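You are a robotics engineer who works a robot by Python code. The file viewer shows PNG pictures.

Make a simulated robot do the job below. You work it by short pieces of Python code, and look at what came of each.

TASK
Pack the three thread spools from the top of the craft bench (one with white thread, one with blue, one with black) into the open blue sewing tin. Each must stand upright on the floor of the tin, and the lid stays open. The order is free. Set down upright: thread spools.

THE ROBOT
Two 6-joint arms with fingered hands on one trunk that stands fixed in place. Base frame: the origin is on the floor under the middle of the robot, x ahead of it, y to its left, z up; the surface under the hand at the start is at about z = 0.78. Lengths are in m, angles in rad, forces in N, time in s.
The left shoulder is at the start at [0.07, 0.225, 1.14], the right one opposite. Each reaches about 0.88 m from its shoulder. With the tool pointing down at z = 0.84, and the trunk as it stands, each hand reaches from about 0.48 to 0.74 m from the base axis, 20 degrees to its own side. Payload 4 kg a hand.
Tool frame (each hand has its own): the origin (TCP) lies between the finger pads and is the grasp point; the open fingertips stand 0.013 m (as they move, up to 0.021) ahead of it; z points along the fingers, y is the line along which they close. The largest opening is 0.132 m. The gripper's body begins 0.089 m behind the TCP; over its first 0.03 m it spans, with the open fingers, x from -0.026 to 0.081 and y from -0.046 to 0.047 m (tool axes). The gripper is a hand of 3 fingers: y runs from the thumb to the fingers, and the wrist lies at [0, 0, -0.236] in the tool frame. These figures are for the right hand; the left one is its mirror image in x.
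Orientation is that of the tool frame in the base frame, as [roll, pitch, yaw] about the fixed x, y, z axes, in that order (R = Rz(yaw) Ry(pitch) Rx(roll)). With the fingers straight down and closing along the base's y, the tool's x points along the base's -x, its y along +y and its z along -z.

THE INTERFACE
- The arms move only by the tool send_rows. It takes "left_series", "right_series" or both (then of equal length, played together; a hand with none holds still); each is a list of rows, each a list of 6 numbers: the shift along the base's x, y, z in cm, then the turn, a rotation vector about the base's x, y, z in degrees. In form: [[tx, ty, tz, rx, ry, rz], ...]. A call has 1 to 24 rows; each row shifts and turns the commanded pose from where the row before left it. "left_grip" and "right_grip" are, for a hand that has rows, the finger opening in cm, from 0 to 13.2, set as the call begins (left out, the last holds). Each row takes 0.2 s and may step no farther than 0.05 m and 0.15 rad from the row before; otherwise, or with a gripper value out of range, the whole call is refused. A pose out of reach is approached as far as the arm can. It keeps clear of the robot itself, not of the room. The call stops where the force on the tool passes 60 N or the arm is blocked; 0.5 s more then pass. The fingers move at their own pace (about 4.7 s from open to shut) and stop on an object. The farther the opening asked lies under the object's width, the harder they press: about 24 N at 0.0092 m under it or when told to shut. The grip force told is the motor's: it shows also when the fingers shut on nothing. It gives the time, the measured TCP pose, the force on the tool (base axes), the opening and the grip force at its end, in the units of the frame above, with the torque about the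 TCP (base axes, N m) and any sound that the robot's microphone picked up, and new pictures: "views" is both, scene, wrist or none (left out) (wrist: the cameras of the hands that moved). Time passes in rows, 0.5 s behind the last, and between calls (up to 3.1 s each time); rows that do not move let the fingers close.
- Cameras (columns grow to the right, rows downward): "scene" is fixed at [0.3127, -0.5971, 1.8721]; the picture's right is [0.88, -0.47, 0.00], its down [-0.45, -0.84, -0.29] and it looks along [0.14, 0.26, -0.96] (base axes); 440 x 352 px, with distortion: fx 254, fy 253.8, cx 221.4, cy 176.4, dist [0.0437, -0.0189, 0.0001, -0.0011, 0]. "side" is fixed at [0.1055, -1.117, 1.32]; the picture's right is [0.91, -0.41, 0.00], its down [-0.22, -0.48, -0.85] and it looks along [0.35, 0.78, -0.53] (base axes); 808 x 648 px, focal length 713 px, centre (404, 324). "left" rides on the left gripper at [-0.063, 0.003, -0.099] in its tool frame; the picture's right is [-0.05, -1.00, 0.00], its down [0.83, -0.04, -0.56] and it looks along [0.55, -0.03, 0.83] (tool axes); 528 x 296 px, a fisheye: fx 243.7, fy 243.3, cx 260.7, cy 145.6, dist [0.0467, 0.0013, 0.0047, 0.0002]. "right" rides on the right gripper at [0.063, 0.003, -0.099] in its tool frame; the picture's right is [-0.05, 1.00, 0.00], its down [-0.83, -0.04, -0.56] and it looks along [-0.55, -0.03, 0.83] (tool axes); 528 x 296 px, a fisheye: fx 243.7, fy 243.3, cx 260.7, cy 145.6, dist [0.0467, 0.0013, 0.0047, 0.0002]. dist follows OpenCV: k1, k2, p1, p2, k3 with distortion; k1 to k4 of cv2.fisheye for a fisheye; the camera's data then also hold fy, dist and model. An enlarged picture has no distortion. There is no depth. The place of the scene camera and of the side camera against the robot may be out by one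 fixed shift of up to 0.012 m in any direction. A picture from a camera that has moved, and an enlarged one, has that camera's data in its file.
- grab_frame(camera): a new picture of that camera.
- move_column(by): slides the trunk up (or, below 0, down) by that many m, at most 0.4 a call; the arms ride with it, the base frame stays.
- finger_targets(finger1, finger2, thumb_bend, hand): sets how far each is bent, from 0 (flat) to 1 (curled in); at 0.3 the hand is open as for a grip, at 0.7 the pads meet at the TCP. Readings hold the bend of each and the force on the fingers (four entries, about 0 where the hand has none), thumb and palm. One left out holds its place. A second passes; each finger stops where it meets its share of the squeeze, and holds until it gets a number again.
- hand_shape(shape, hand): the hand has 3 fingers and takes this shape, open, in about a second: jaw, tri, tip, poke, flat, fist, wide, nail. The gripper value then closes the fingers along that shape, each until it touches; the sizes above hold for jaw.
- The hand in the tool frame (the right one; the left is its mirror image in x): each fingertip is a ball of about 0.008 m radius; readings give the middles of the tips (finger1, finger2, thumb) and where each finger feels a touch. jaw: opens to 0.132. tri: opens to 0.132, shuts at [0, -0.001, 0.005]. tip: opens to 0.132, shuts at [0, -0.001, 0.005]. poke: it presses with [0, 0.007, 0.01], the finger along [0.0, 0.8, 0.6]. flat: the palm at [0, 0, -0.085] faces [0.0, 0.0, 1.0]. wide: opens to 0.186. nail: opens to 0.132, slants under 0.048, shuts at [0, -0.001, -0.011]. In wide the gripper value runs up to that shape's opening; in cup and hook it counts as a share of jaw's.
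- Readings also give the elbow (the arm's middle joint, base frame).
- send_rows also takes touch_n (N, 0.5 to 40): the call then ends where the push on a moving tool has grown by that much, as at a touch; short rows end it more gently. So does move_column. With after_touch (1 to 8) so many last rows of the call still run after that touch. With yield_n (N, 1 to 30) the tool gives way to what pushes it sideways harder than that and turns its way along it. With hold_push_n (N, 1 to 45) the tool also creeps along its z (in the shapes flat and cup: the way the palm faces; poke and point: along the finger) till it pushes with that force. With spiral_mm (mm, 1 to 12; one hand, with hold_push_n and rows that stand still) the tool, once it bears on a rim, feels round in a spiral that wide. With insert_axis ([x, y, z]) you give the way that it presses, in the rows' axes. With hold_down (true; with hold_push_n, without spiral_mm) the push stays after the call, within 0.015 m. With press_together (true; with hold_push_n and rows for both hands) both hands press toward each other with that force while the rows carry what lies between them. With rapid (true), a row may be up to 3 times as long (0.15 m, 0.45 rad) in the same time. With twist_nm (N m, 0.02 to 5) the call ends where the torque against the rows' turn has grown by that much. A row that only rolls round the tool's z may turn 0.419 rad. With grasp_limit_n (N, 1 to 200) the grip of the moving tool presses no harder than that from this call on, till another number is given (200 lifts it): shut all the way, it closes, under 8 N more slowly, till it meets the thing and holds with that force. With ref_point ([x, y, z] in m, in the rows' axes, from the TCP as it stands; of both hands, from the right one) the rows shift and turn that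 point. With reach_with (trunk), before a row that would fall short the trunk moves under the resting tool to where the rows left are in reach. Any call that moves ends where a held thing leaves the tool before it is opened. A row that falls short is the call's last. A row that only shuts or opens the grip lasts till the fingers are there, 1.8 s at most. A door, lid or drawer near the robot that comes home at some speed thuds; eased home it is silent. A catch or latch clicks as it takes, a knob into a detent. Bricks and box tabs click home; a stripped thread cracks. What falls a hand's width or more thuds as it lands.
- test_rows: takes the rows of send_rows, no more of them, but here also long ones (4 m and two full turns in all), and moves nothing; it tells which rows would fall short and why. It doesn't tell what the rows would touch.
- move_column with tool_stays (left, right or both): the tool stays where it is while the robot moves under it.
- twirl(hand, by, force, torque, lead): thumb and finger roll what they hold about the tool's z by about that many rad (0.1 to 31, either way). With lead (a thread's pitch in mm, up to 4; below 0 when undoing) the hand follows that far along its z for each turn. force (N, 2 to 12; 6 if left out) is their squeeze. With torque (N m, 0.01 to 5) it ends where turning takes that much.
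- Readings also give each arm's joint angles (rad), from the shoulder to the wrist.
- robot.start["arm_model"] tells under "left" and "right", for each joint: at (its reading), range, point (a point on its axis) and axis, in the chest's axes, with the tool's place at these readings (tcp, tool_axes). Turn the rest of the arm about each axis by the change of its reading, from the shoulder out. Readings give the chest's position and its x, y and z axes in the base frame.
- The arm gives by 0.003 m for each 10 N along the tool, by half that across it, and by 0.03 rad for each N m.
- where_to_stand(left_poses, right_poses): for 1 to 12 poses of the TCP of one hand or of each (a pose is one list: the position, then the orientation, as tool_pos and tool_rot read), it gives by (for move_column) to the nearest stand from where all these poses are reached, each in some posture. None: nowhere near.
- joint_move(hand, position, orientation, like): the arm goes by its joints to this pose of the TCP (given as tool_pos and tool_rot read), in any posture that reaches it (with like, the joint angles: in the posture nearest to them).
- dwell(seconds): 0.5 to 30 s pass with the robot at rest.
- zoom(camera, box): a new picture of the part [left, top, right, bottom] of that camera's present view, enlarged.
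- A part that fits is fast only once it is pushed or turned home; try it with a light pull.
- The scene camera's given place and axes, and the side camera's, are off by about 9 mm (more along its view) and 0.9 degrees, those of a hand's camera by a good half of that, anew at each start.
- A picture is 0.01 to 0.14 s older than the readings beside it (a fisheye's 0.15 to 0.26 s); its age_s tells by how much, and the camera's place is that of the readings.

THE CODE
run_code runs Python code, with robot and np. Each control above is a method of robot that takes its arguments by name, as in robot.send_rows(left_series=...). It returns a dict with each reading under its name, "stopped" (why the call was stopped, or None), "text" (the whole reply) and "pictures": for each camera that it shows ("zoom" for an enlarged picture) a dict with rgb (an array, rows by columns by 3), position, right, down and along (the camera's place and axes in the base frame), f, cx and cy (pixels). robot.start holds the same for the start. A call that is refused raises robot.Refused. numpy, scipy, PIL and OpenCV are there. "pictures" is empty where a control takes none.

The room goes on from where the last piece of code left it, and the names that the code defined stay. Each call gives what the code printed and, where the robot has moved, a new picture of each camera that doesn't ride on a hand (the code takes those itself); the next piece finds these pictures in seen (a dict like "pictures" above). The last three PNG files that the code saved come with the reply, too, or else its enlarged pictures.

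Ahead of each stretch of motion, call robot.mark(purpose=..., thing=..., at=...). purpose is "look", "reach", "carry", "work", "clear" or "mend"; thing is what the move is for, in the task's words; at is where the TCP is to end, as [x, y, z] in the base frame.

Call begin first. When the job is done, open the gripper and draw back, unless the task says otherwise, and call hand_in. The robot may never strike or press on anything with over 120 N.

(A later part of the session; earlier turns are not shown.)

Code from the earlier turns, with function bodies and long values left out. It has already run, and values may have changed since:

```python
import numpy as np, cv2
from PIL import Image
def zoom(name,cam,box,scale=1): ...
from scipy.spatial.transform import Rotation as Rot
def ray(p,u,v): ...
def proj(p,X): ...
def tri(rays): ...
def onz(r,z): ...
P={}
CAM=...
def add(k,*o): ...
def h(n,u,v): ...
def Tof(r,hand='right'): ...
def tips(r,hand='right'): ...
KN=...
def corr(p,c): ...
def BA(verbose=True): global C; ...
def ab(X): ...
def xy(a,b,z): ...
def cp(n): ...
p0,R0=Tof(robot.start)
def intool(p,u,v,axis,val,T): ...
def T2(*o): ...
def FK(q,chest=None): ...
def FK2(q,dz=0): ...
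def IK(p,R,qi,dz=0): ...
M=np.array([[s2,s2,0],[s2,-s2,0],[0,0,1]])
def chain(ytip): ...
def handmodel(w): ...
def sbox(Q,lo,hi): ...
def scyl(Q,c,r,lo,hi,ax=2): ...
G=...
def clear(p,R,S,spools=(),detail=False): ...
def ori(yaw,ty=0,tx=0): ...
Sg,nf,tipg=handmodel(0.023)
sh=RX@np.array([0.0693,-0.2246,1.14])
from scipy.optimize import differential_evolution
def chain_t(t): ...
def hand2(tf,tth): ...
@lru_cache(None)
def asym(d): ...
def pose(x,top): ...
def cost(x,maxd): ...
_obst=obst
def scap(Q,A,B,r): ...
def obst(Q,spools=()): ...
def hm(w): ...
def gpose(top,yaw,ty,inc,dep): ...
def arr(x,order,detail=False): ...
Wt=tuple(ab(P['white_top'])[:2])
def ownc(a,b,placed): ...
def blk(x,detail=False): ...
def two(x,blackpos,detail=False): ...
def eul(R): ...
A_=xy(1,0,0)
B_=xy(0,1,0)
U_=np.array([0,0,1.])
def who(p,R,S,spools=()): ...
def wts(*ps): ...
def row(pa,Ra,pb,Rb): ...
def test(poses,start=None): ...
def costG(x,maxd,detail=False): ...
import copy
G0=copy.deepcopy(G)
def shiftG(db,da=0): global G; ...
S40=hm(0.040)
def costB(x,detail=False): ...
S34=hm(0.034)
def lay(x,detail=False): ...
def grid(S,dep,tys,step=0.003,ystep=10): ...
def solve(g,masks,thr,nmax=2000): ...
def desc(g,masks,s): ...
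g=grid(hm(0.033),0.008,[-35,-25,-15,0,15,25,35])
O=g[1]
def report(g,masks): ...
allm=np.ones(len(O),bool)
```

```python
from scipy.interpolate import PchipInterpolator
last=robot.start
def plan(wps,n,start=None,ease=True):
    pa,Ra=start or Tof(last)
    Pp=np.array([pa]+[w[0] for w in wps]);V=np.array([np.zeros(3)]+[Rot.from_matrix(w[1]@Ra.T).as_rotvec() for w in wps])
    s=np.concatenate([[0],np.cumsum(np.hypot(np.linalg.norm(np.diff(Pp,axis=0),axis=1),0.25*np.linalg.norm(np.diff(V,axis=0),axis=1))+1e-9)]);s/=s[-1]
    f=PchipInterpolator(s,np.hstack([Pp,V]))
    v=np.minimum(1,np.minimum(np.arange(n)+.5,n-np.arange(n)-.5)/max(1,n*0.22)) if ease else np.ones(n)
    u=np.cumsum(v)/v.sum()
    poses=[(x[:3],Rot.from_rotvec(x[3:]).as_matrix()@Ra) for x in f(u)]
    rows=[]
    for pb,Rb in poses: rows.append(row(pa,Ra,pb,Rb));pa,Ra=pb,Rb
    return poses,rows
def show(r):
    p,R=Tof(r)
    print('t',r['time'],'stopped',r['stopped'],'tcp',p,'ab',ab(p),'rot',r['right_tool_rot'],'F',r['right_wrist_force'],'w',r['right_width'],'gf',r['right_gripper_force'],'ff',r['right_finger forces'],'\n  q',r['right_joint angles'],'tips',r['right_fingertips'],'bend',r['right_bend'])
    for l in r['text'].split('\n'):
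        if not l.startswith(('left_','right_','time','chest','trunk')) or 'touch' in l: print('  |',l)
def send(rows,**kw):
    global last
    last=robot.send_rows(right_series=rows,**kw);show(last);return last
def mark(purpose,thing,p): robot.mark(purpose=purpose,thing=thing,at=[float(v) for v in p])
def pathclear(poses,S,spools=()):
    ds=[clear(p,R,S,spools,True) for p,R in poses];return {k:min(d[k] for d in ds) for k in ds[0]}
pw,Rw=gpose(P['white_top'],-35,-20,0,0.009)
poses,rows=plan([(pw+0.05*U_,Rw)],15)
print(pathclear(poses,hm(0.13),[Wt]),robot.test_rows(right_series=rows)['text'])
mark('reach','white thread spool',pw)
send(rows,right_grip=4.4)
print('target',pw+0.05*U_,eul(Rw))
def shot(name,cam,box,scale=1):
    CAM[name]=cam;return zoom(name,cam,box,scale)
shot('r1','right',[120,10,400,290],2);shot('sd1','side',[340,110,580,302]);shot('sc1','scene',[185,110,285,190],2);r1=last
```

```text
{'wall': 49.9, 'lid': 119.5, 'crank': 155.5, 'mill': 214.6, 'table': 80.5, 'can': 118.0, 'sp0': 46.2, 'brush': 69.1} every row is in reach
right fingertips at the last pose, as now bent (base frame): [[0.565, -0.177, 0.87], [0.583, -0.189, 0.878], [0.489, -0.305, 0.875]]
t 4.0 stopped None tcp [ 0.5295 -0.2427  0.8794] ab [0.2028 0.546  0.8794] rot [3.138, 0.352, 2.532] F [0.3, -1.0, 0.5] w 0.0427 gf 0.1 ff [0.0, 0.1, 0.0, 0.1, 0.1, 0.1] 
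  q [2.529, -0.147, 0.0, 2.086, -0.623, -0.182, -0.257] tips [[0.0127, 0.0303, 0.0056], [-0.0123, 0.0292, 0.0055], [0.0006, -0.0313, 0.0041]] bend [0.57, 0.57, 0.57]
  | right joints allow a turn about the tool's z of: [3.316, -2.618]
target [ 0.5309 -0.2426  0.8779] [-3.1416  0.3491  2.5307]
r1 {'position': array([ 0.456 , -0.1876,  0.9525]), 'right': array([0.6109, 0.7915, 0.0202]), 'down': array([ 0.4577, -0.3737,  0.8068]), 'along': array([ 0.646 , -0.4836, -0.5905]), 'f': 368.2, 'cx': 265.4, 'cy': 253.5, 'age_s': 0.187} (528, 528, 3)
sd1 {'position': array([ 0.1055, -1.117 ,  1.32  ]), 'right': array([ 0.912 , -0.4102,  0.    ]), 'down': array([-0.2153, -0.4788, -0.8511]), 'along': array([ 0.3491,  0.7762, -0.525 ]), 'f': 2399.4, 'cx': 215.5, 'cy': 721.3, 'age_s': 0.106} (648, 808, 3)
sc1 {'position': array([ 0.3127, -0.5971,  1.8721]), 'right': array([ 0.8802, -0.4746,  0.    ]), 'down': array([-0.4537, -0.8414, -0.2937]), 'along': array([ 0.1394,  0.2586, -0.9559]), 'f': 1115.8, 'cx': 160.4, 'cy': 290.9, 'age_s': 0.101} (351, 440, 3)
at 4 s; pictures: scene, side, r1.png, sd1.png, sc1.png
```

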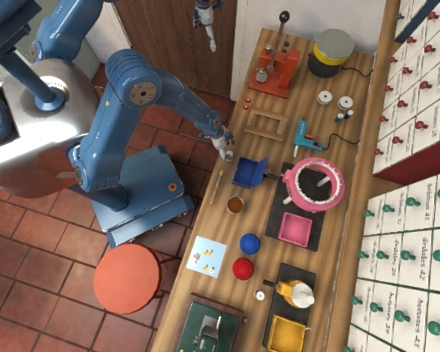

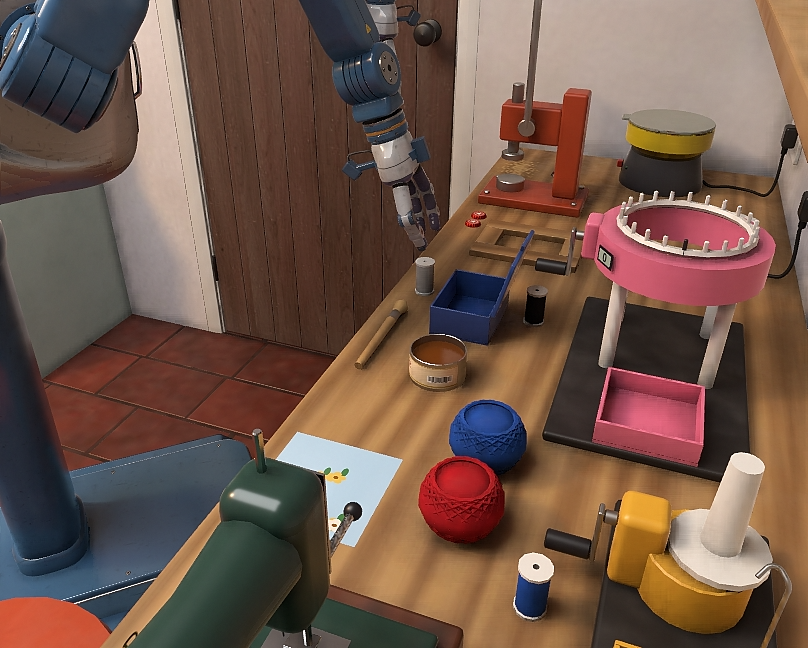

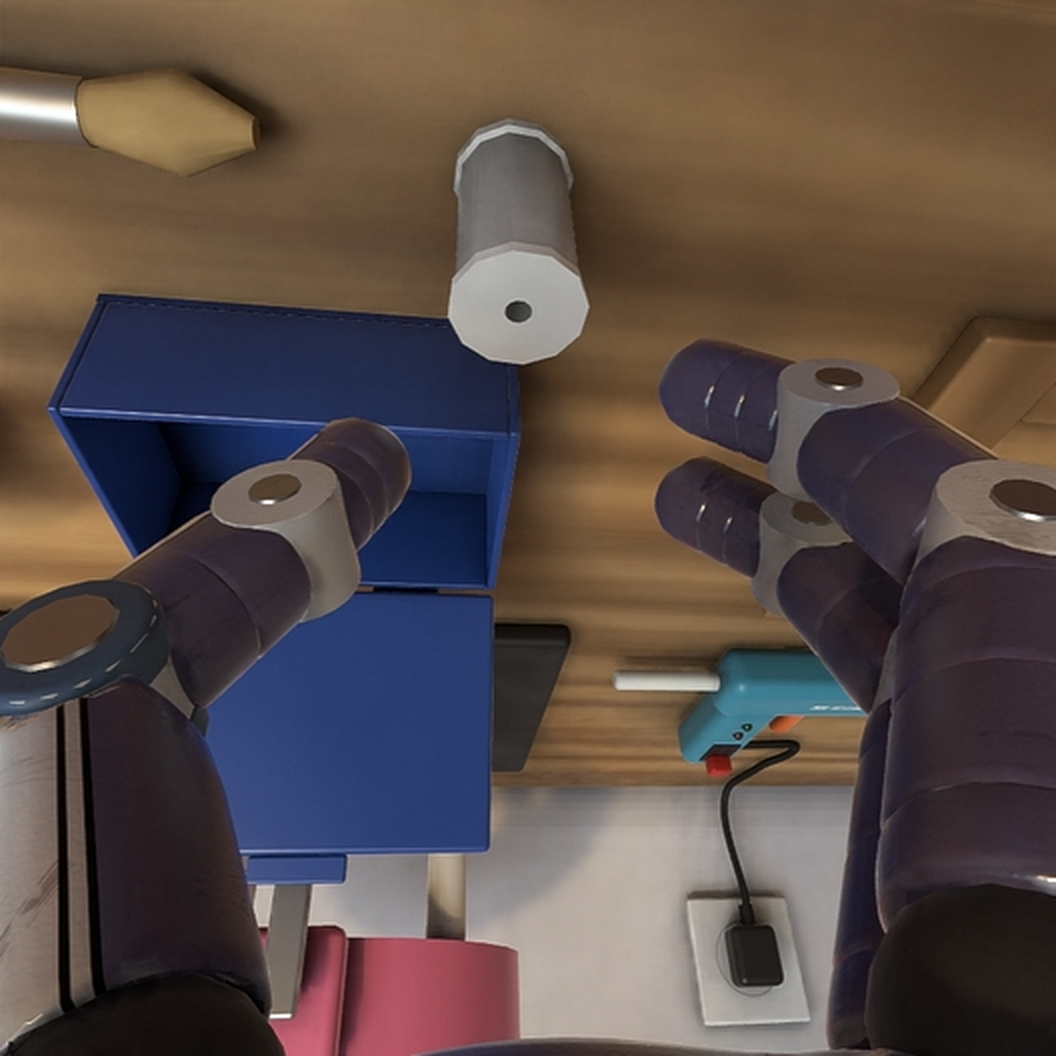

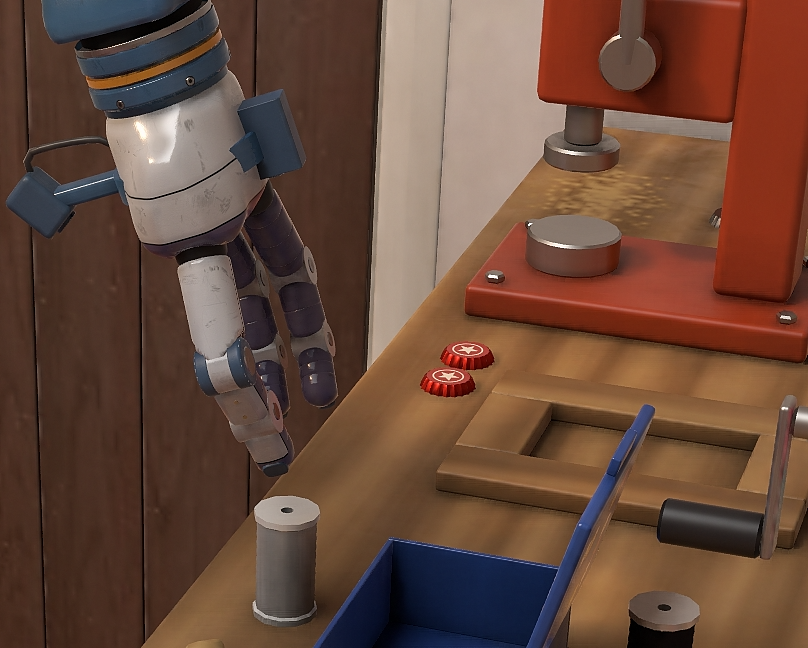

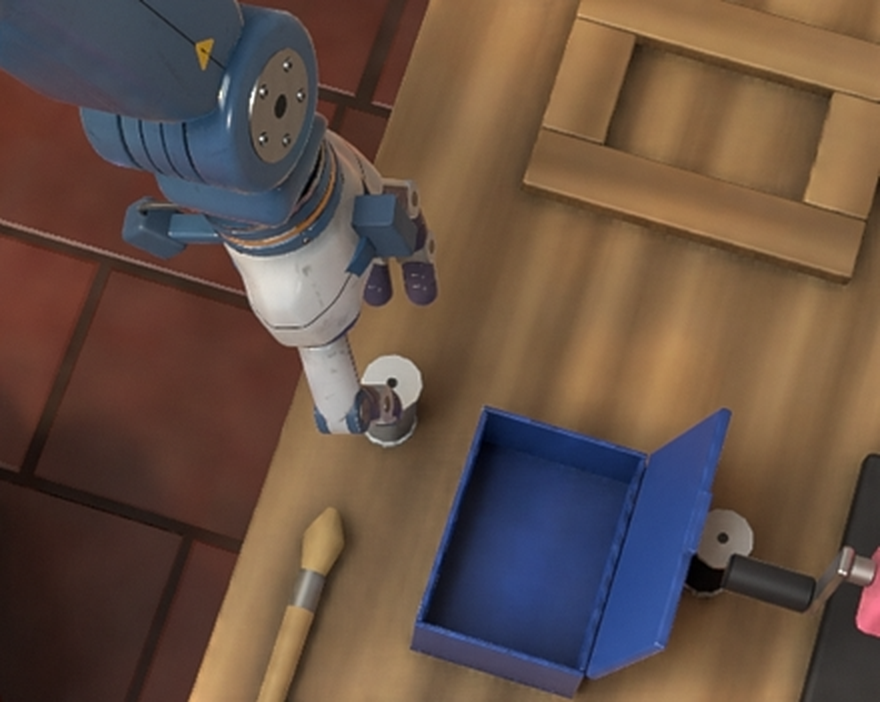

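```python
t1=tips(r1)
for n in ['r1','sd1','sc1']:
    k=1 if n=='sd1' else 2
    print(n,[np.round(proj(cp(n),t)*k,1) for t in t1],[ (m,np.round(proj(cp(n),P[m])*k,1)) for m in ['white_top','tinA_top','tinB_top','tinD_top','tinB_bot']])
add('white_top',h('r1',518.5,311.5));add('tinA_top',h('r1',517,434));add('tinB_top',h('r1',51,409));add('tinD_top',h('r1',494,587));add('tinB_bot',h('r1',99,294))
KN+=[(t1[0],h('r1',704,385)),(t1[1],h('r1',695,498)),(t1[2],h('r1',366,464)),(t1[1],('sd1',320,390)),(t1[0],h('sc1',378,290)),(t1[1],h('sc1',421.5,289))]
BA()
T1=Tof(r1);p=cp('r1')
for n,u,v,x in [('fj3',839,377,.0215),('fj2',1023,498,.0225),('f2j3',811,513,-.0025),('tj3',274,488,.0105),('tj2',62,631,.0115)]:
    print(n,intool(p,u/2,v/2,0,x,T1),intool(p,u/2,v/2,0,x-0.002,T1))
p=cp('r0')
for n,u,v,x in [('fj3',821,218,.0215),('fj2',857,297,.0225),('tj3',236,290,.0105),('tj2',222,373,.0115)]:
    print(n,intool(p,u/2,v/2,0,x,(p0,R0)))
for n,a,b in [('f2j2 back',(312,266),(416,198)),('f2j3 back',(331,338),(432,246)),('tj3 back',(276,409),(392,405))]:
    X,e=tri([ray(cp('sd1'),*a),ray(cp('sc1'),b[0]/2,b[1]/2)]);print(n,T1[1].T@(X-T1[0]),np.round(e,4))
```

```text
r1 [array([696.5, 365.1]), array([681.7, 495. ]), array([334.2, 456.1])] [('white_top', array([526.2, 298.9])), ('tinA_top', array([521.4, 425.4])), ('tinB_top', array([ 54.4, 398.3])), ('tinD_top', array([496.5, 584. ])), ('tinB_bot', array([ 99.9, 284.7]))]
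sd1 [array([267.3, 405.7]), array([318.7, 393. ]), array([268.7, 454.4])] [('white_top', array([287.4, 510.2])), ('tinA_top', array([389.5, 537.9])), ('tinB_top', array([305.3, 660.2])), ('tinD_top', array([574.2, 569.6])), ('tinB_bot', array([300.8, 754.3]))]
sc1 [array([372.9, 297. ]), array([421.7, 297.7]), array([379.9, 414.1])] [('white_top', array([392.6, 382.2])), ('tinA_top', array([484.7, 406.6])), ('tinB_top', array([416.8, 621.5])), ('tinD_top', array([648. , 454.3])), ('tinB_bot', array([411. , 649.3]))]
white_top    [ 0.5318 -0.2463  0.8332] ab [0.2018 0.5502] res mm [0.3 0.2 0.3 0.2] sd [0.6 0.7 0.7]
black_top    [ 0.637  -0.3922  0.8331] ab [0.1731 0.7277] res mm [0.1 0.3] sd [1.  1.1 1. ]
blue_top     [ 0.3671 -0.798   0.8336] ab [-0.3047  0.8238] res mm [0.4 0.5] sd [1.6 2.1 1.1]
tinA_top     [ 0.5683 -0.2764  0.8255] ab [0.2065 0.5973] res mm [0.5 0.4 0.9 0.1] sd [0.7 0.7 0.7]
tinB_top     [ 0.4854 -0.3592  0.8259] ab [0.0892 0.5972] res mm [0.4 0.5 0.3 0.4] sd [0.7 0.9 0.7]
tinC_top     [ 0.5449 -0.4186  0.8259] ab [0.0893 0.6813] res mm [0.3 0.1 0.3] sd [0.8 1.  0.8]
tinB_bot     [ 0.4837 -0.3606  0.7813] ab [0.0871 0.597 ] res mm [0.2 0.1 0.2 0.2] sd [0.7 0.9 0.8]
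tinC_bot     [ 0.5444 -0.4202  0.7808] ab [0.0878 0.682 ] res mm [0.1 0.1] sd [1.  1.2 1.4]
lid_far      [ 0.6464 -0.3539  0.9077] ab [0.2068 0.7073] res mm [0.3 0.4] sd [1.1 1.1 1.2]
lid_near     [ 0.5622 -0.4373  0.908 ] ab [0.0883 0.7068] res mm [0.5 0.5] sd [1.1 1.2 1.2]
crank_end    [ 0.6115 -0.4185  0.8911] ab [0.1364 0.7283] res mm [0.6 0.6] sd [1.1 1.2 1.3]
crank_base   [ 0.6399 -0.4454  0.891 ] ab [0.1376 0.7674] res mm [0.2 0.2] sd [1.2 1.2 1.4]
crank_top    [ 0.6449 -0.4445  0.948 ] ab [0.1417 0.7703] res mm [0.3 0.3] sd [1.3 1.2 1.4]
ycrank_end   [ 0.4027 -0.7636  0.8173] ab [-0.2552  0.8247] res mm [0. 0.] sd [1.5 2.  1.7]
ycrank_base  [ 0.4307 -0.7908  0.8176] ab [-0.2547  0.8637] res mm [0.2 0.2] sd [1.5 2.1 1.7]
tinD_top     [ 0.6284 -0.3356  0.8251] ab [0.207  0.6817] res mm [0.1 0.4 0.5] sd [0.8 0.9 0.8]
cap1         [ 0.727  -0.0502  0.7856] ab [0.4786 0.5495] res mm [0.4 0.2 0.3 0.6] sd [0.9 1.  1. ]
cap2         [ 0.756  -0.0216  0.7855] ab [0.5193 0.5499] res mm [0.3 0.3 0.5 0.3 0.1 0.4] sd [1. 1. 1.]
bolt1        [0.8043 0.0341 0.8033] ab [0.5928 0.5446] res mm [0.7 0.2 0.9 0.2] sd [1.2 1.4 1.3]
bolt2        [ 0.9244 -0.0875  0.8034] ab [0.5918 0.7155] res mm [0.5 0.5 0.2] sd [1.6 1.2 1.3]
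anvil        [0.8625 0.0422 0.8177] ab [0.6397 0.5801] res mm [0.8 0.4 0.2 1.3] sd [1.5 1.6 1.4]
rib_y        [ 1.0903 -0.1851  0.7981] ab [0.6401 0.9019] res mm [0.2 0.2] sd [2.4 1.5 2.1]
frame_j1     [ 0.7073 -0.1629  0.7897] ab [0.3849 0.6154] res mm [0.6 1.9 0.8] sd [0.9 0.8 1.1]
peg          [ 0.6788 -0.5938  0.9881] ab [0.0602 0.8999] res mm [0.4 0.4] sd [1.6 1.4 1.7]
known [0.4 0.1 1.1 1.1 0.9 0.8 2.7 2.  0.5 1.6 0.6 1.6 1.3]
scene [-0.0108  0.0017  0.0022 -0.0078  0.0027 -0.0157]
side [-0.0056  0.     -0.0034 -0.001   0.0045  0.0002]
right [-0.0012  0.0016 -0.0085 -0.002   0.0029  0.0139]
left [ 0.0023 -0.0014 -0.0027  0.0018  0.0049 -0.0008]
fj3 [ 0.0215  0.042  -0.0169] [ 0.0195  0.0438 -0.0126]
fj2 [ 0.0225  0.0482 -0.0488] [ 0.0205  0.0504 -0.0459]
f2j3 [-0.0025  0.0427 -0.0142] [-0.0045  0.0439 -0.0114]
tj3 [ 0.0105 -0.0369 -0.019 ] [ 0.0085 -0.0383 -0.0157]
tj2 [ 0.0115 -0.0518 -0.0483] [ 0.0095 -0.0538 -0.046 ]
fj3 [ 0.0215  0.0675 -0.0184]
fj2 [ 0.0225  0.0557 -0.0505]
tj3 [ 0.0105 -0.0715 -0.0175]
tj2 [ 0.0115 -0.0581 -0.0487]
f2j2 back [-0.0215  0.0529 -0.0444] [0.0001 0.0001]
f2j3 back [-0.0209  0.044  -0.0124] [0.0004 0.0004]
tj3 back [-0.0116 -0.0395 -0.0175] [0.0008 0.0008]
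at 4 s; pictures: none, as the robot has not moved
```

```python
KN=KN[:7]+[(t1[0],h('r1',709,388)),(t1[1],h('r1',700,501)),(t1[2],h('r1',356,472))]+KN[10:]
BA(False)
for k in ['white_top','black_top','blue_top','tinA_top','tinB_top','tinC_top','tinD_top','tinB_bot','lid_far','crank_end']: print(k,ab(P[k]))
def chain_t(t):
    tip=np.array([0.074-0.066*t,0.005]);a3=np.radians(10-63*t);j3=tip-0.023*np.array([np.sin(a3),np.cos(a3)])
    b=np.array([0.031,-0.088]);d=j3-b;D=np.linalg.norm(d);L1,L2=0.0468,0.034
    a1=np.arctan2(d[0],d[1])+np.arccos(np.clip((L1**2+D*D-L2**2)/(2*L1*D),-1,1))
    return np.array([b,b+L1*np.array([np.sin(a1),np.cos(a1)]),j3,tip])
asym.cache_clear();print(chain_t(0.667))
# the obstacle model stays in its first coordinates; OFF maps measured to model coordinates
OFF=ab(P['black_top'])-np.array([0.1779,0.7267,0.832]);print('OFF',OFF)
OFFX=xy(*OFF)
_clear=clear
def clear(p,R,S,spools=(),detail=False): return _clear(p-OFFX,R,S,spools,detail)
S40=hm(0.038)
for db,da in [(-0.03,0),(-0.036,0),(-0.04,0),(-0.03,-0.022),(-0.02,-0.033)]:
    shiftG(db,da)
    for yr in [(-150,-30),(0,55)]:
        s=differential_evolution(costB,[yr,(-12,12),(-6,6)],seed=1,maxiter=30,popsize=8,polish=False,recombination=0.9);print(db,da,round(-s.fun*1000,1),end=' ');costB(s.x,True)
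shiftG(0)
g=grid(hm(0.033),0.008,[-25,-20,-10,0,10]);O=g[1];allm=(O[:,0]>-140)&(O[:,0]<60)
report(g,[allm,allm&(np.abs(O[:,1]+5)<6),allm&(np.abs(O[:,1]+5)<6)])
```

```text
known [0.4 0.3 1.3 1.2 0.9 0.9 2.8 1.7 1.  0.9 0.4 1.5 1.3]
scene [-0.0101  0.0004  0.0028 -0.0089  0.0019 -0.0156]
side [-0.0048  0.0003 -0.003  -0.0008  0.0036  0.0012]
right [-0.001   0.0009 -0.0078 -0.0031  0.0018  0.0134]
left [ 0.0024 -0.0011 -0.0025  0.0016  0.0048 -0.0006]
white_top [0.202  0.55   0.8328]
black_top [0.1733 0.7275 0.8326]
blue_top [-0.3044  0.8238  0.8331]
tinA_top [0.2066 0.5971 0.8251]
tinB_top [0.0895 0.597  0.8254]
tinC_top [0.0895 0.6811 0.8255]
tinD_top [0.2071 0.6814 0.8246]
tinB_bot [0.0873 0.5968 0.7809]
lid_far [0.2071 0.7072 0.9072]
crank_end [0.1368 0.7282 0.8905]
[[ 0.031  -0.088 ]
 [ 0.053  -0.0467]
 [ 0.0422 -0.0145]
 [ 0.03    0.005 ]]
OFF [-0.0046  0.0008  0.0006]
-0.03 0 7.0 [-79.   -2.2   6. ] 0.587 {'wall': 44.6, 'lid': 7.0, 'crank': 7.0, 'mill': 12.7, 'table': 28.2, 'can': 112.1, 'brush': 155.2}
-0.03 0 -5.5 [45.7 -0.7 -6. ] 0.594 {'wall': 33.3, 'lid': 1.0, 'crank': 0.0, 'mill': -3.3, 'table': 27.6, 'can': 127.7, 'brush': 144.9}
-0.036 0 9.3 [-82.2  -3.9   5.9] 0.585 {'wall': 48.0, 'lid': 9.3, 'crank': 9.3, 'mill': 15.7, 'table': 27.6, 'can': 112.7, 'brush': 152.9}
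-0.036 0 -2.6 [11.2 11.9  6. ] 0.605 {'wall': 34.7, 'lid': 7.7, 'crank': 3.5, 'mill': 17.8, 'table': 24.2, 'can': 146.5, 'brush': 146.1}
-0.04 0 11.3 [-86.5  -5.4   6. ] 0.585 {'wall': 49.3, 'lid': 11.4, 'crank': 11.8, 'mill': 18.3, 'table': 26.9, 'can': 114.0, 'brush': 150.4}
-0.04 0 2.9 [41.7  7.2 -4.7] 0.605 {'wall': 41.7, 'lid': 9.7, 'crank': 11.0, 'mill': 3.0, 'table': 27.1, 'can': 132.3, 'brush': 144.4}
-0.03 -0.022 7.9 [-79.3  -2.8   5.9] 0.586 {'wall': 44.2, 'lid': 8.1, 'crank': 8.0, 'mill': 13.9, 'table': 28.0, 'can': 112.1, 'brush': 154.8}
-0.03 -0.022 -0.7 [14.  11.8  6. ] 0.603 {'wall': 28.4, 'lid': 8.1, 'crank': 5.4, 'mill': 18.5, 'table': 24.3, 'can': 145.2, 'brush': 144.9}
-0.02 -0.033 4.4 [-72.1  -0.6   6. ] 0.588 {'wall': 39.6, 'lid': 6.0, 'crank': 4.4, 'mill': 11.0, 'table': 28.9, 'can': 111.5, 'brush': 159.6}
-0.02 -0.033 -0.0 [16.9  8.5  6. ] 0.589 {'wall': 19.4, 'lid': 5.8, 'crank': 4.6, 'mill': 19.4, 'table': 25.6, 'can': 143.7, 'brush': 143.1}
0.003999999999999995 2
   [([0.1618, 0.6595], [-35, -25], 4.0), ([0.1318, 0.6415], [5, -10], 4.1), ([0.1678, 0.6235], [-65, 0], 4.9)]
   [([0.1558, 0.6595], [-35, -25], 4.0), ([0.1288, 0.6385], [5, 0], 4.2), ([0.1678, 0.6265], [-75, 0], 4.6)]
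0.0034999999999999944 9
   [([0.1618, 0.6595], [-35, -25], 4.0), ([0.1318, 0.6415], [5, -10], 4.1), ([0.1678, 0.6235], [-65, 0], 4.9)]
   [([0.1558, 0.6595], [-35, -25], 4.0), ([0.1288, 0.6385], [5, 0], 4.2), ([0.1678, 0.6265], [-75, 0], 4.6)]
   [([0.1588, 0.6595], [-35, -25], 4.0), ([0.1288, 0.6415], [5, -10], 3.6), ([0.1678, 0.6235], [-65, 0], 5.2)]
   [([0.1588, 0.6205], [-55, 10], 5.9), ([0.1288, 0.6385], [-95, -10], 5.0), ([0.1678, 0.6565], [-25, 0], 3.7)]
   [([0.1618, 0.6595], [-35, -25], 4.0), ([0.1288, 0.6415], [5, -10], 3.6), ([0.1678, 0.6235], [-65, 0], 5.2)]
   [([0.1618, 0.6205], [-55, 10], 5.9), ([0.1318, 0.6385], [-95, -10], 5.0), ([0.1678, 0.6565], [-25, 0], 3.7)]
0.002999999999999994 433
   [([0.1618, 0.6205], [-55, 10], 5.9), ([0.1258, 0.6355], [-95, 0], 3.1), ([0.1708, 0.6535], [-25, -10], 3.0)]
   [([0.1678, 0.6205], [-55, 10], 5.9), ([0.1348, 0.6385], [-95, -10], 5.0), ([0.1708, 0.6565], [-25, -10], 3.0)]
   [([0.1258, 0.6355], [-95, 0], 3.1), ([0.1588, 0.6535], [-25, 0], 4.2), ([0.1678, 0.6205], [-65, 0], 3.3)]
   [([0.1258, 0.6355], [-95, 0], 3.1), ([0.1618, 0.6535], [-25, 0], 4.9), ([0.1678, 0.6205], [-65, 0], 3.3)]
   [([0.1648, 0.6595], [-35, -25], 4.0), ([0.1288, 0.6385], [5, 0], 4.8), ([0.1678, 0.6205], [-65, 0], 3.3)]
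   [([0.1678, 0.6205], [-55, 10], 5.9), ([0.1318, 0.6355], [-95, 0], 4.4), ([0.1708, 0.6595], [-35, -10], 3.4)]
at 4 s; pictures: none, as the robot has not moved
```

```python
pw,Rw=gpose(P['white_top'],-35,-25,0,0.008)
poses,rows=plan([(pw+0.025*U_,Rw),(pw,Rw)],7)
print(pathclear(poses,hm(0.043),[Wt]))
send(rows,touch_n=6)
print('target',pw,eul(Rw))
pc,Rc=Tof(last)
if last['stopped'] is None and np.linalg.norm(pc-pw)<0.002:
    send([[0,0,0,0,0,0]],right_grip=0,grasp_limit_n=8)
shot('r2','right',[160,40,360,240],2);shot('sd2','side',[360,200,520,328]);shot('sc2','scene',[205,128,285,192],2);r2=last
```

```text
{'wall': 32.3, 'lid': 118.5, 'crank': 167.4, 'mill': 222.6, 'table': 26.0, 'can': 138.0, 'sp0': 6.8, 'brush': 26.5}
t 7.4 stopped None tcp [ 0.5301 -0.2468  0.8229] ab [0.2003 0.5494 0.8229] rot [-3.127, 0.423, 2.531] F [0.7, 0.2, 0.3] w 0.0427 gf 0.0 ff [0.1, 0.0, 0.1, 0.0, 0.1, 0.1] 
  q [2.358, -0.19, 0.0, 2.08, -1.874, -0.176, 1.054] tips [[0.0127, 0.0303, 0.0056], [-0.0123, 0.0292, 0.0055], [0.0006, -0.0313, 0.0041]] bend [0.57, 0.57, 0.57]
  | right joints allow a turn about the tool's z of: [2.094, -4.014]
target [ 0.5289 -0.2465  0.8242] [-3.1416  0.4363  2.5307]
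t 9.1 stopped None tcp [ 0.5301 -0.2467  0.8229] ab [0.2004 0.5493 0.8229] rot [-3.127, 0.423, 2.531] F [0.4, -0.3, 0.8] w 0.0234 gf 7.9 ff [4.0, 3.3, 0.0, 0.1, 6.8, 0.0] 
  q [2.356, -0.19, 0.0, 2.08, -1.876, -0.176, 1.054] tips [[0.0121, 0.0206, 0.0053], [-0.0118, 0.0199, 0.0051], [-0.0007, -0.0187, 0.0037]] bend [0.63, 0.63, 0.64]
  | right_touch: [[0.0087, 0.0153, 0.0062], [-0.0077, 0.0155, 0.0038], [-0.0011, -0.0116, 0.0041]]
  | right joints allow a turn about the tool's z of: [2.094, -4.014]
r2 {'position': array([ 0.4531, -0.1872,  0.889 ]), 'right': array([0.618 , 0.7861, 0.0102]), 'down': array([ 0.4108, -0.3339,  0.8484]), 'along': array([ 0.6703, -0.52  , -0.5293]), 'f': 576.8, 'cx': 265.9, 'cy': 280.1, 'age_s': 0.171} (528, 528, 3)
sd2 {'position': array([ 0.1055, -1.117 ,  1.32  ]), 'right': array([ 0.912 , -0.4102,  0.    ]), 'down': array([-0.2153, -0.4788, -0.8511]), 'along': array([ 0.3491,  0.7762, -0.525 ]), 'f': 3599.1, 'cx': 222.2, 'cy': 627.0, 'age_s': 0.09} (648, 808, 3)
sc2 {'position': array([ 0.3127, -0.5971,  1.8721]), 'right': array([ 0.8802, -0.4746,  0.    ]), 'down': array([-0.4537, -0.8414, -0.2937]), 'along': array([ 0.1394,  0.2586, -0.9559]), 'f': 1393.0, 'cx': 90.7, 'cy': 265.3, 'age_s': 0.084} (351, 440, 3)
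at 9 s; pictures: scene, side, r2.png, sd2.png, sc2.png
```

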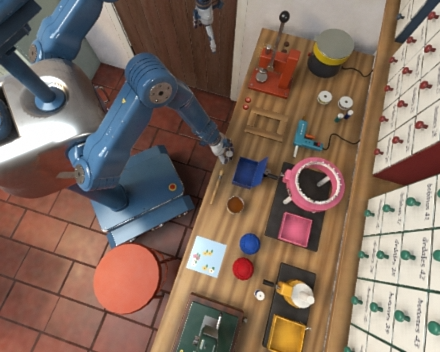

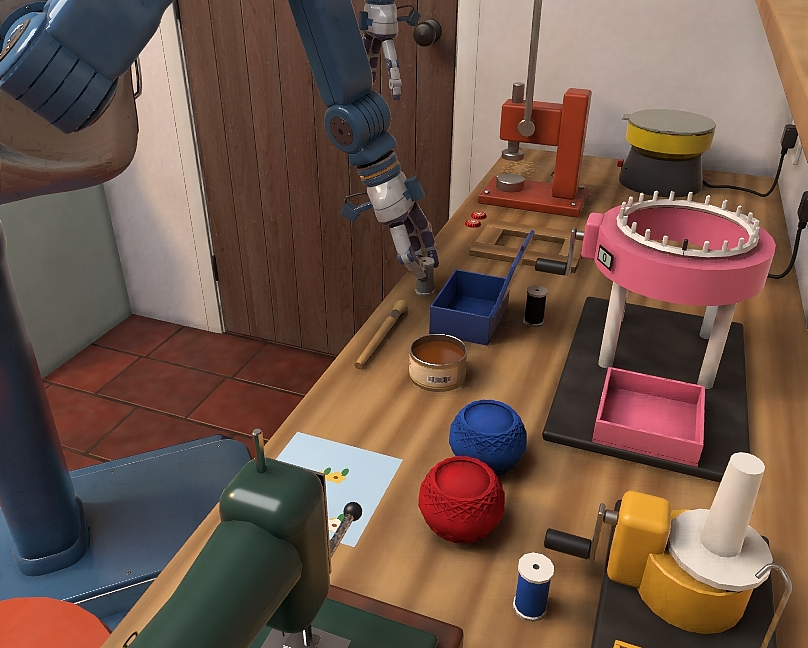

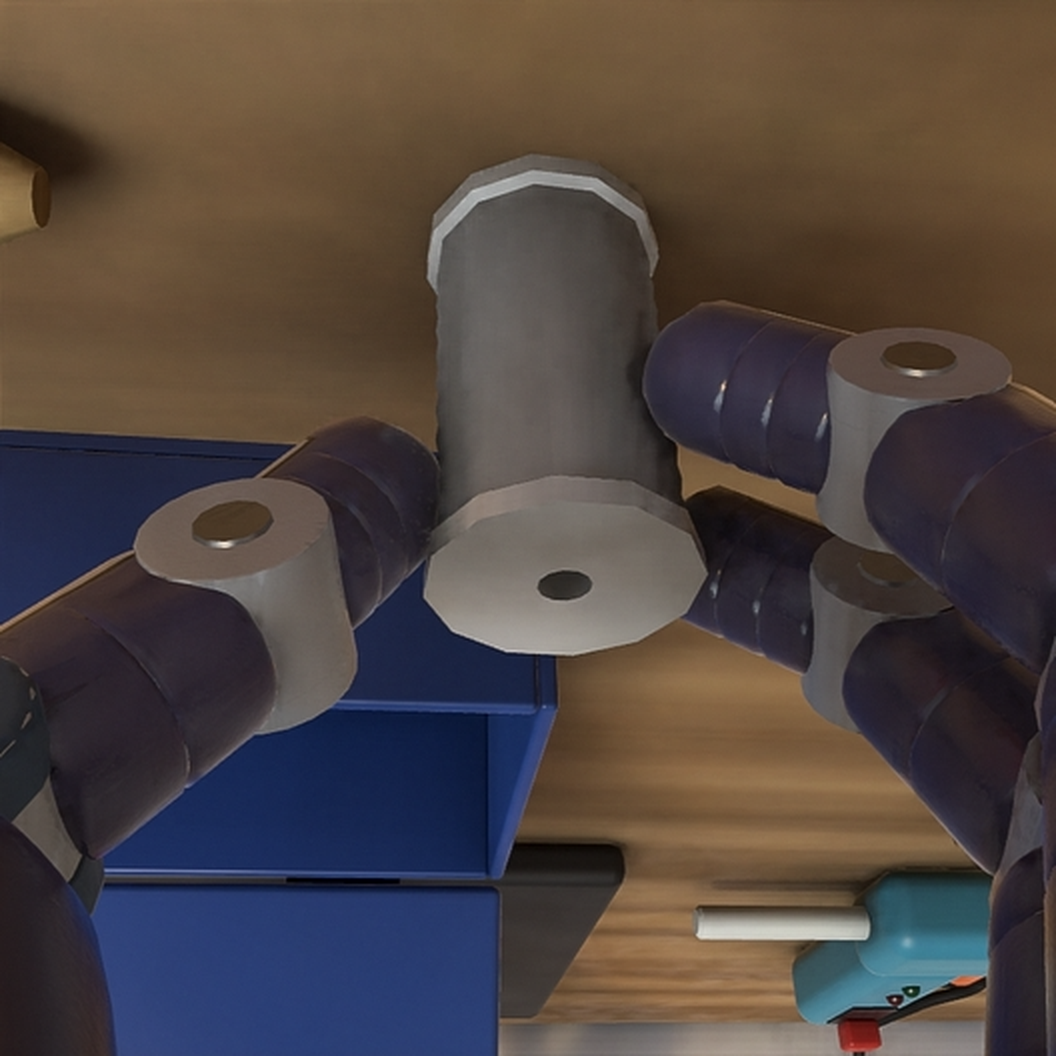

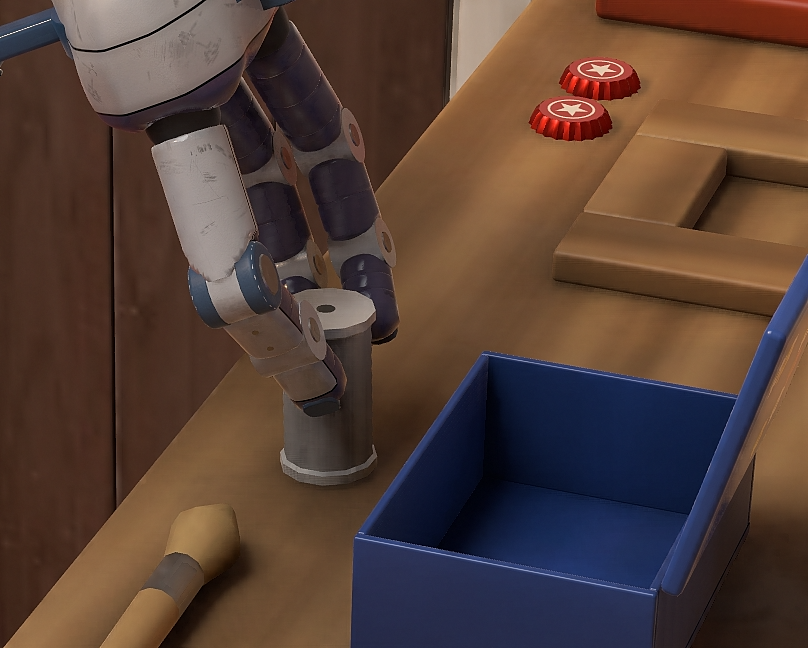

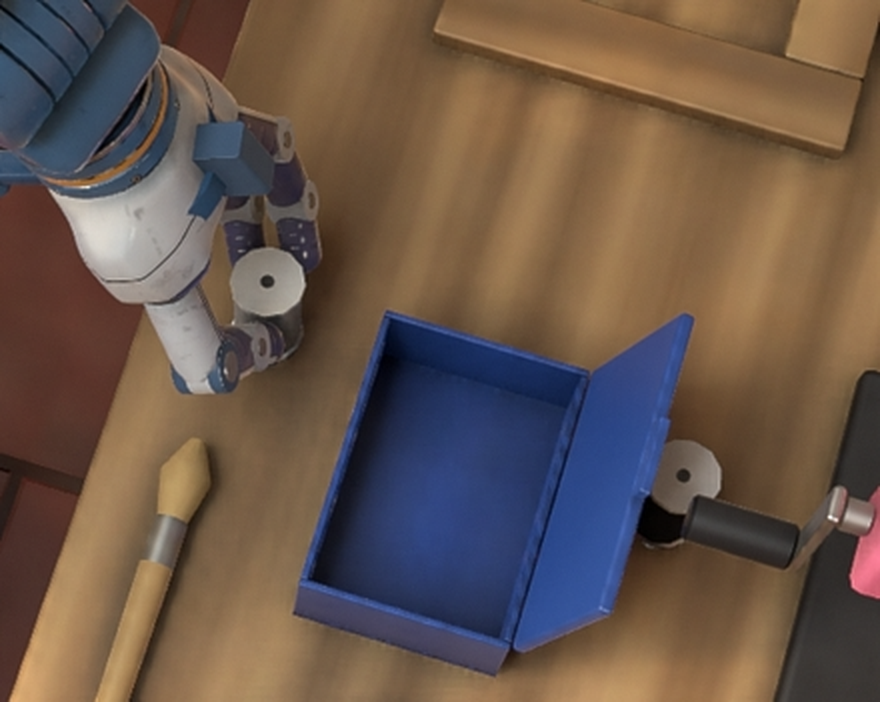

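```python
def T3(*o):
    X,e=tri([ray(cp(n),u,v) for n,u,v in o]);print('   tri',ab(X),np.round(np.array(e)*1000,1));return X
top=T3(h('r2',564.5,585),('sd2',326,308),h('sc2',267,281.5))
def circle(c,ax,r,n=48):
    e1=np.cross(ax,[1,0,0]);e1/=np.linalg.norm(e1);e2=np.cross(ax,e1)
    return [c+r*(np.cos(t)*e1+np.sin(t)*e2) for t in np.linspace(0,2*np.pi,n)]
def overlay(name,curves,scale,out=None):
    p=cp(name);im=Image.fromarray(p['rgb']);im=np.array(im.resize((im.width*scale,im.height*scale),Image.LANCZOS))
    for c in curves:
        pts=np.array([proj(p,X)*scale for X in c]);cv2.polylines(im,[np.round(pts*16).astype(np.int32)],False,(0,255,0),1,cv2.LINE_AA,4)
    Image.fromarray(im).save((out or name+'_o')+'.png')
def spoolc(top,ax=U_): return [circle(top,ax,0.015),circle(top-0.052*ax,ax,0.015),circle(top,ax,0.0028)]
def tinc(z=None):
    return [[xy(a,b,zz)+OFFX for a,b in [(G['a0']+e,G['b0']+e),(G['a1']-e,G['b0']+e),(G['a1']-e,G['b1']-e),(G['a0']+e,G['b1']-e),(G['a0']+e,G['b0']+e)]] for zz,e in ((G['rim'],0.003),(0.783,0.003))]
overlay('r2',spoolc(top)+tinc(),2);overlay('sd2',spoolc(top)+tinc(),1);overlay('sc2',spoolc(top)+tinc(),2)
pc,Rc=Tof(last);inh=Rc.T@(top-pc);print('in hand',inh)
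def jpath(poses,dz=0):
    q=np.array(last['right_joint angles'])
    for p,R in poses:
        q,e=IK(p,R,q,dz);print('   ',np.round(ab(p),3),np.round(q,2),round(e,4))
tgtW=xy(0.160,0.6585,0.835)+OFFX
pl=tgtW-Rc@inh
poses,rows=plan([(pc+0.045*U_-0.005*A_,Rc),(pc+0.066*U_+0.03*B_-0.018*A_,Rc),(pl+0.062*U_-0.02*B_,Rc),(pl+0.052*U_,Rc)],12)
jpath(poses)
```

```text
tri [0.2023 0.5486 0.833 ] [0.4 0.2 0.6]
in hand [-0.0038  0.0018 -0.0094]
    [0.2   0.549 0.827] [ 2.37 -0.19  0.    2.08 -1.82 -0.17  1.  ] 0.0
    [0.198 0.548 0.839] [ 2.41 -0.19  0.    2.1  -1.71 -0.16  0.88] 0.0
    [0.197 0.548 0.857] [ 2.46 -0.19  0.    2.12 -1.49 -0.15  0.65] 0.0
    [0.195 0.55  0.871] [ 2.51 -0.18  0.    2.13 -1.3  -0.16  0.45] 0.0
    [0.189 0.564 0.884] [ 2.53 -0.1   0.    2.12 -1.24 -0.21  0.31] 0.0
    [0.181 0.582 0.889] [ 2.53 -0.    0.    2.09 -1.28 -0.26  0.27] 0.0
    [0.173 0.598 0.889] [ 2.53  0.09  0.    2.07 -1.35 -0.31  0.26] 0.0
    [0.163 0.615 0.888] [ 2.52  0.18  0.    2.04 -1.4  -0.35  0.23] 0.0
    [0.156 0.632 0.888] [ 2.51  0.25  0.    2.01 -1.42 -0.39  0.17] 0.0
    [0.153 0.647 0.885] [ 2.49  0.3   0.    1.97 -1.41 -0.4   0.12] 0.0
    [0.153 0.657 0.88 ] [ 2.46  0.31  0.    1.93 -1.4  -0.4   0.1 ] 0.0
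    [0.153 0.66  0.877] [ 2.45  0.32  0.    1.92 -1.4  -0.4   0.09] 0.0
at 9 s; pictures: r2_o.png, sd2_o.png, sc2_o.png
```

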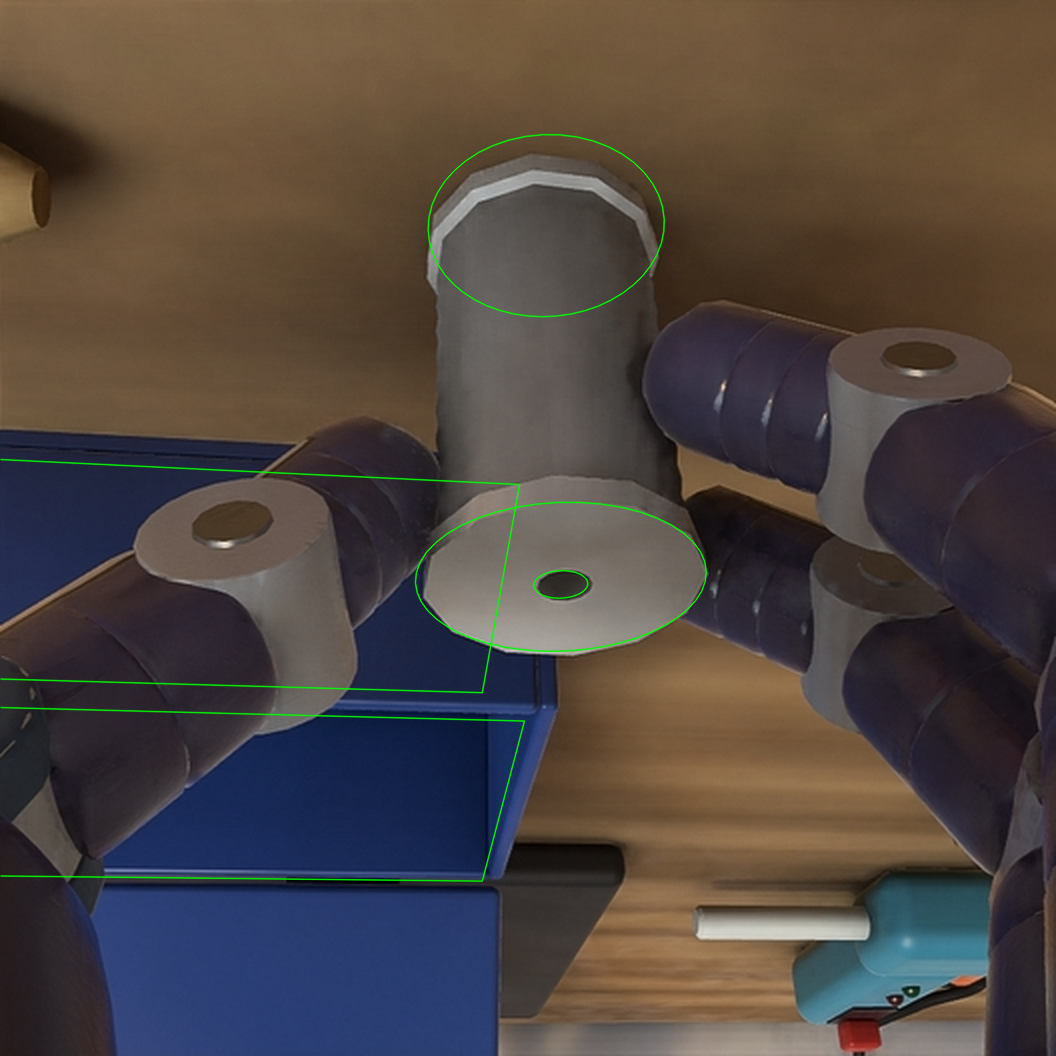

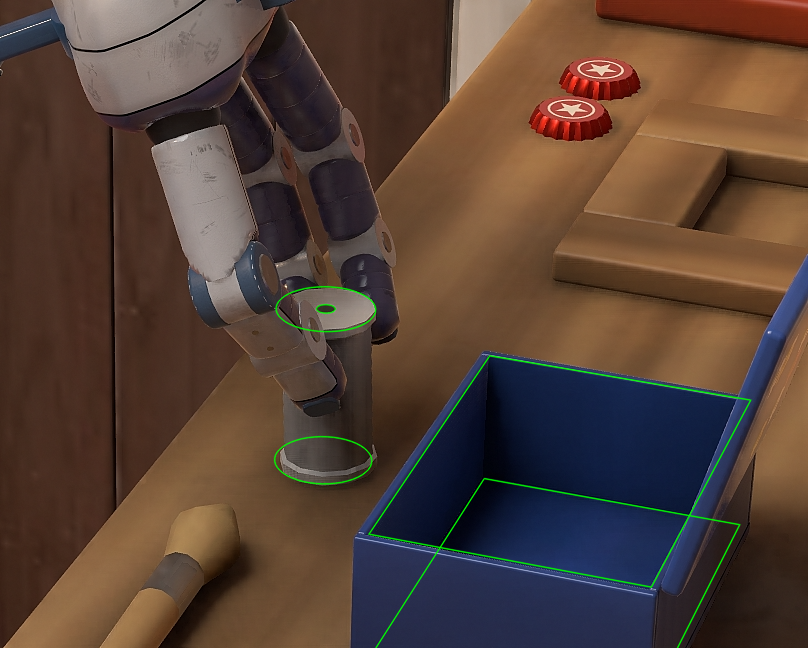

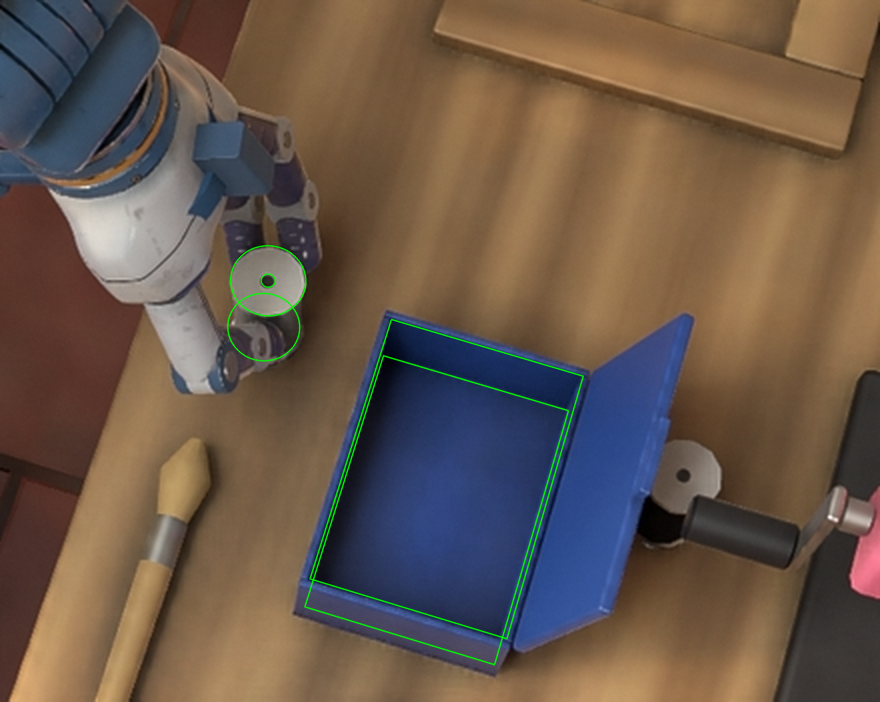

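```python
def upright(ax):
    ax=ax/np.linalg.norm(ax);v=np.cross(ax,U_);return Rot.from_rotvec(v/np.linalg.norm(v)*np.arccos(ax[2])).as_matrix()
ax=U_-0.033*B_;axh=Rc.T@(ax/np.linalg.norm(ax))
Rl=upright(ax)@Rc;pl=tgtW-Rl@inh
poses,rows=plan([(pc+0.045*U_-0.005*A_,Rc),(pc+0.066*U_+0.03*B_-0.018*A_,Rl),(pl+0.06*U_-0.022*B_,Rl),(pl+0.046*U_-0.003*B_,Rl)],14)
print(pathclear(poses,hm(0.024)))
mark('carry','white thread spool',pl)
send(rows)
print('target',pl+0.046*U_-0.003*B_,eul(Rl))
pc,Rc=Tof(last)
shot('r3','right',[150,10,380,240],2);shot('sd3','side',[400,215,560,343]);shot('sc3','scene',[210,135,290,199],2)
for n,k in (('r3',2),('sd3',1),('sc3',2)): overlay(n,spoolc(pc+Rc@inh,Rc@axh)+tinc(),k)
```

```text
{'wall': 33.2, 'lid': 19.6, 'crank': 58.0, 'mill': 120.2, 'table': 27.7, 'can': 94.8, 'brush': 32.9}
t 12.4 stopped None tcp [ 0.5728 -0.3554  0.8711] ab [0.1537 0.6563 0.8711] rot [3.141, 0.396, 2.528] F [0.5, 0.9, -0.3] w 0.0233 gf 7.6 ff [4.0, 3.3, 0.0, 0.0, 6.8, 0.1] 
  q [2.445, 0.328, 0.0, 1.916, -1.347, -0.387, 0.03] tips [[0.0121, 0.0206, 0.0053], [-0.0118, 0.0199, 0.0051], [-0.0007, -0.0187, 0.0037]] bend [0.63, 0.63, 0.64]
  | right_touch: [[0.0085, 0.0145, 0.0061], [-0.0069, 0.0157, 0.002], [-0.0008, -0.0124, 0.0038]]
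  | right joints allow a turn about the tool's z of: [2.967, -2.967]
target [ 0.5729 -0.3558  0.8715] [-3.1332  0.3905  2.5285]
r3 {'position': array([ 0.4959, -0.2981,  0.9405]), 'right': array([0.6129, 0.7899, 0.02  ]), 'down': array([ 0.4273, -0.3525,  0.8326]), 'along': array([ 0.6647, -0.5017, -0.5536]), 'f': 472.6, 'cx': 252.5, 'cy': 317.2, 'age_s': 0.192} (528, 528, 3)
sd3 {'position': array([ 0.1055, -1.117 ,  1.32  ]), 'right': array([ 0.912 , -0.4102,  0.    ]), 'down': array([-0.2153, -0.4788, -0.8511]), 'along': array([ 0.3491,  0.7762, -0.525 ]), 'f': 3599.1, 'cx': 20.2, 'cy': 551.2, 'age_s': 0.078} (648, 808, 3)
sc3 {'position': array([ 0.3127, -0.5971,  1.8721]), 'right': array([ 0.8802, -0.4746,  0.    ]), 'down': array([-0.4537, -0.8414, -0.2937]), 'along': array([ 0.1394,  0.2586, -0.9559]), 'f': 1393.0, 'cx': 63.4, 'cy': 226.6, 'age_s': 0.072} (351, 440, 3)
at 12 s; pictures: scene, side, r3_o.png, sd3_o.png, sc3_o.png
```

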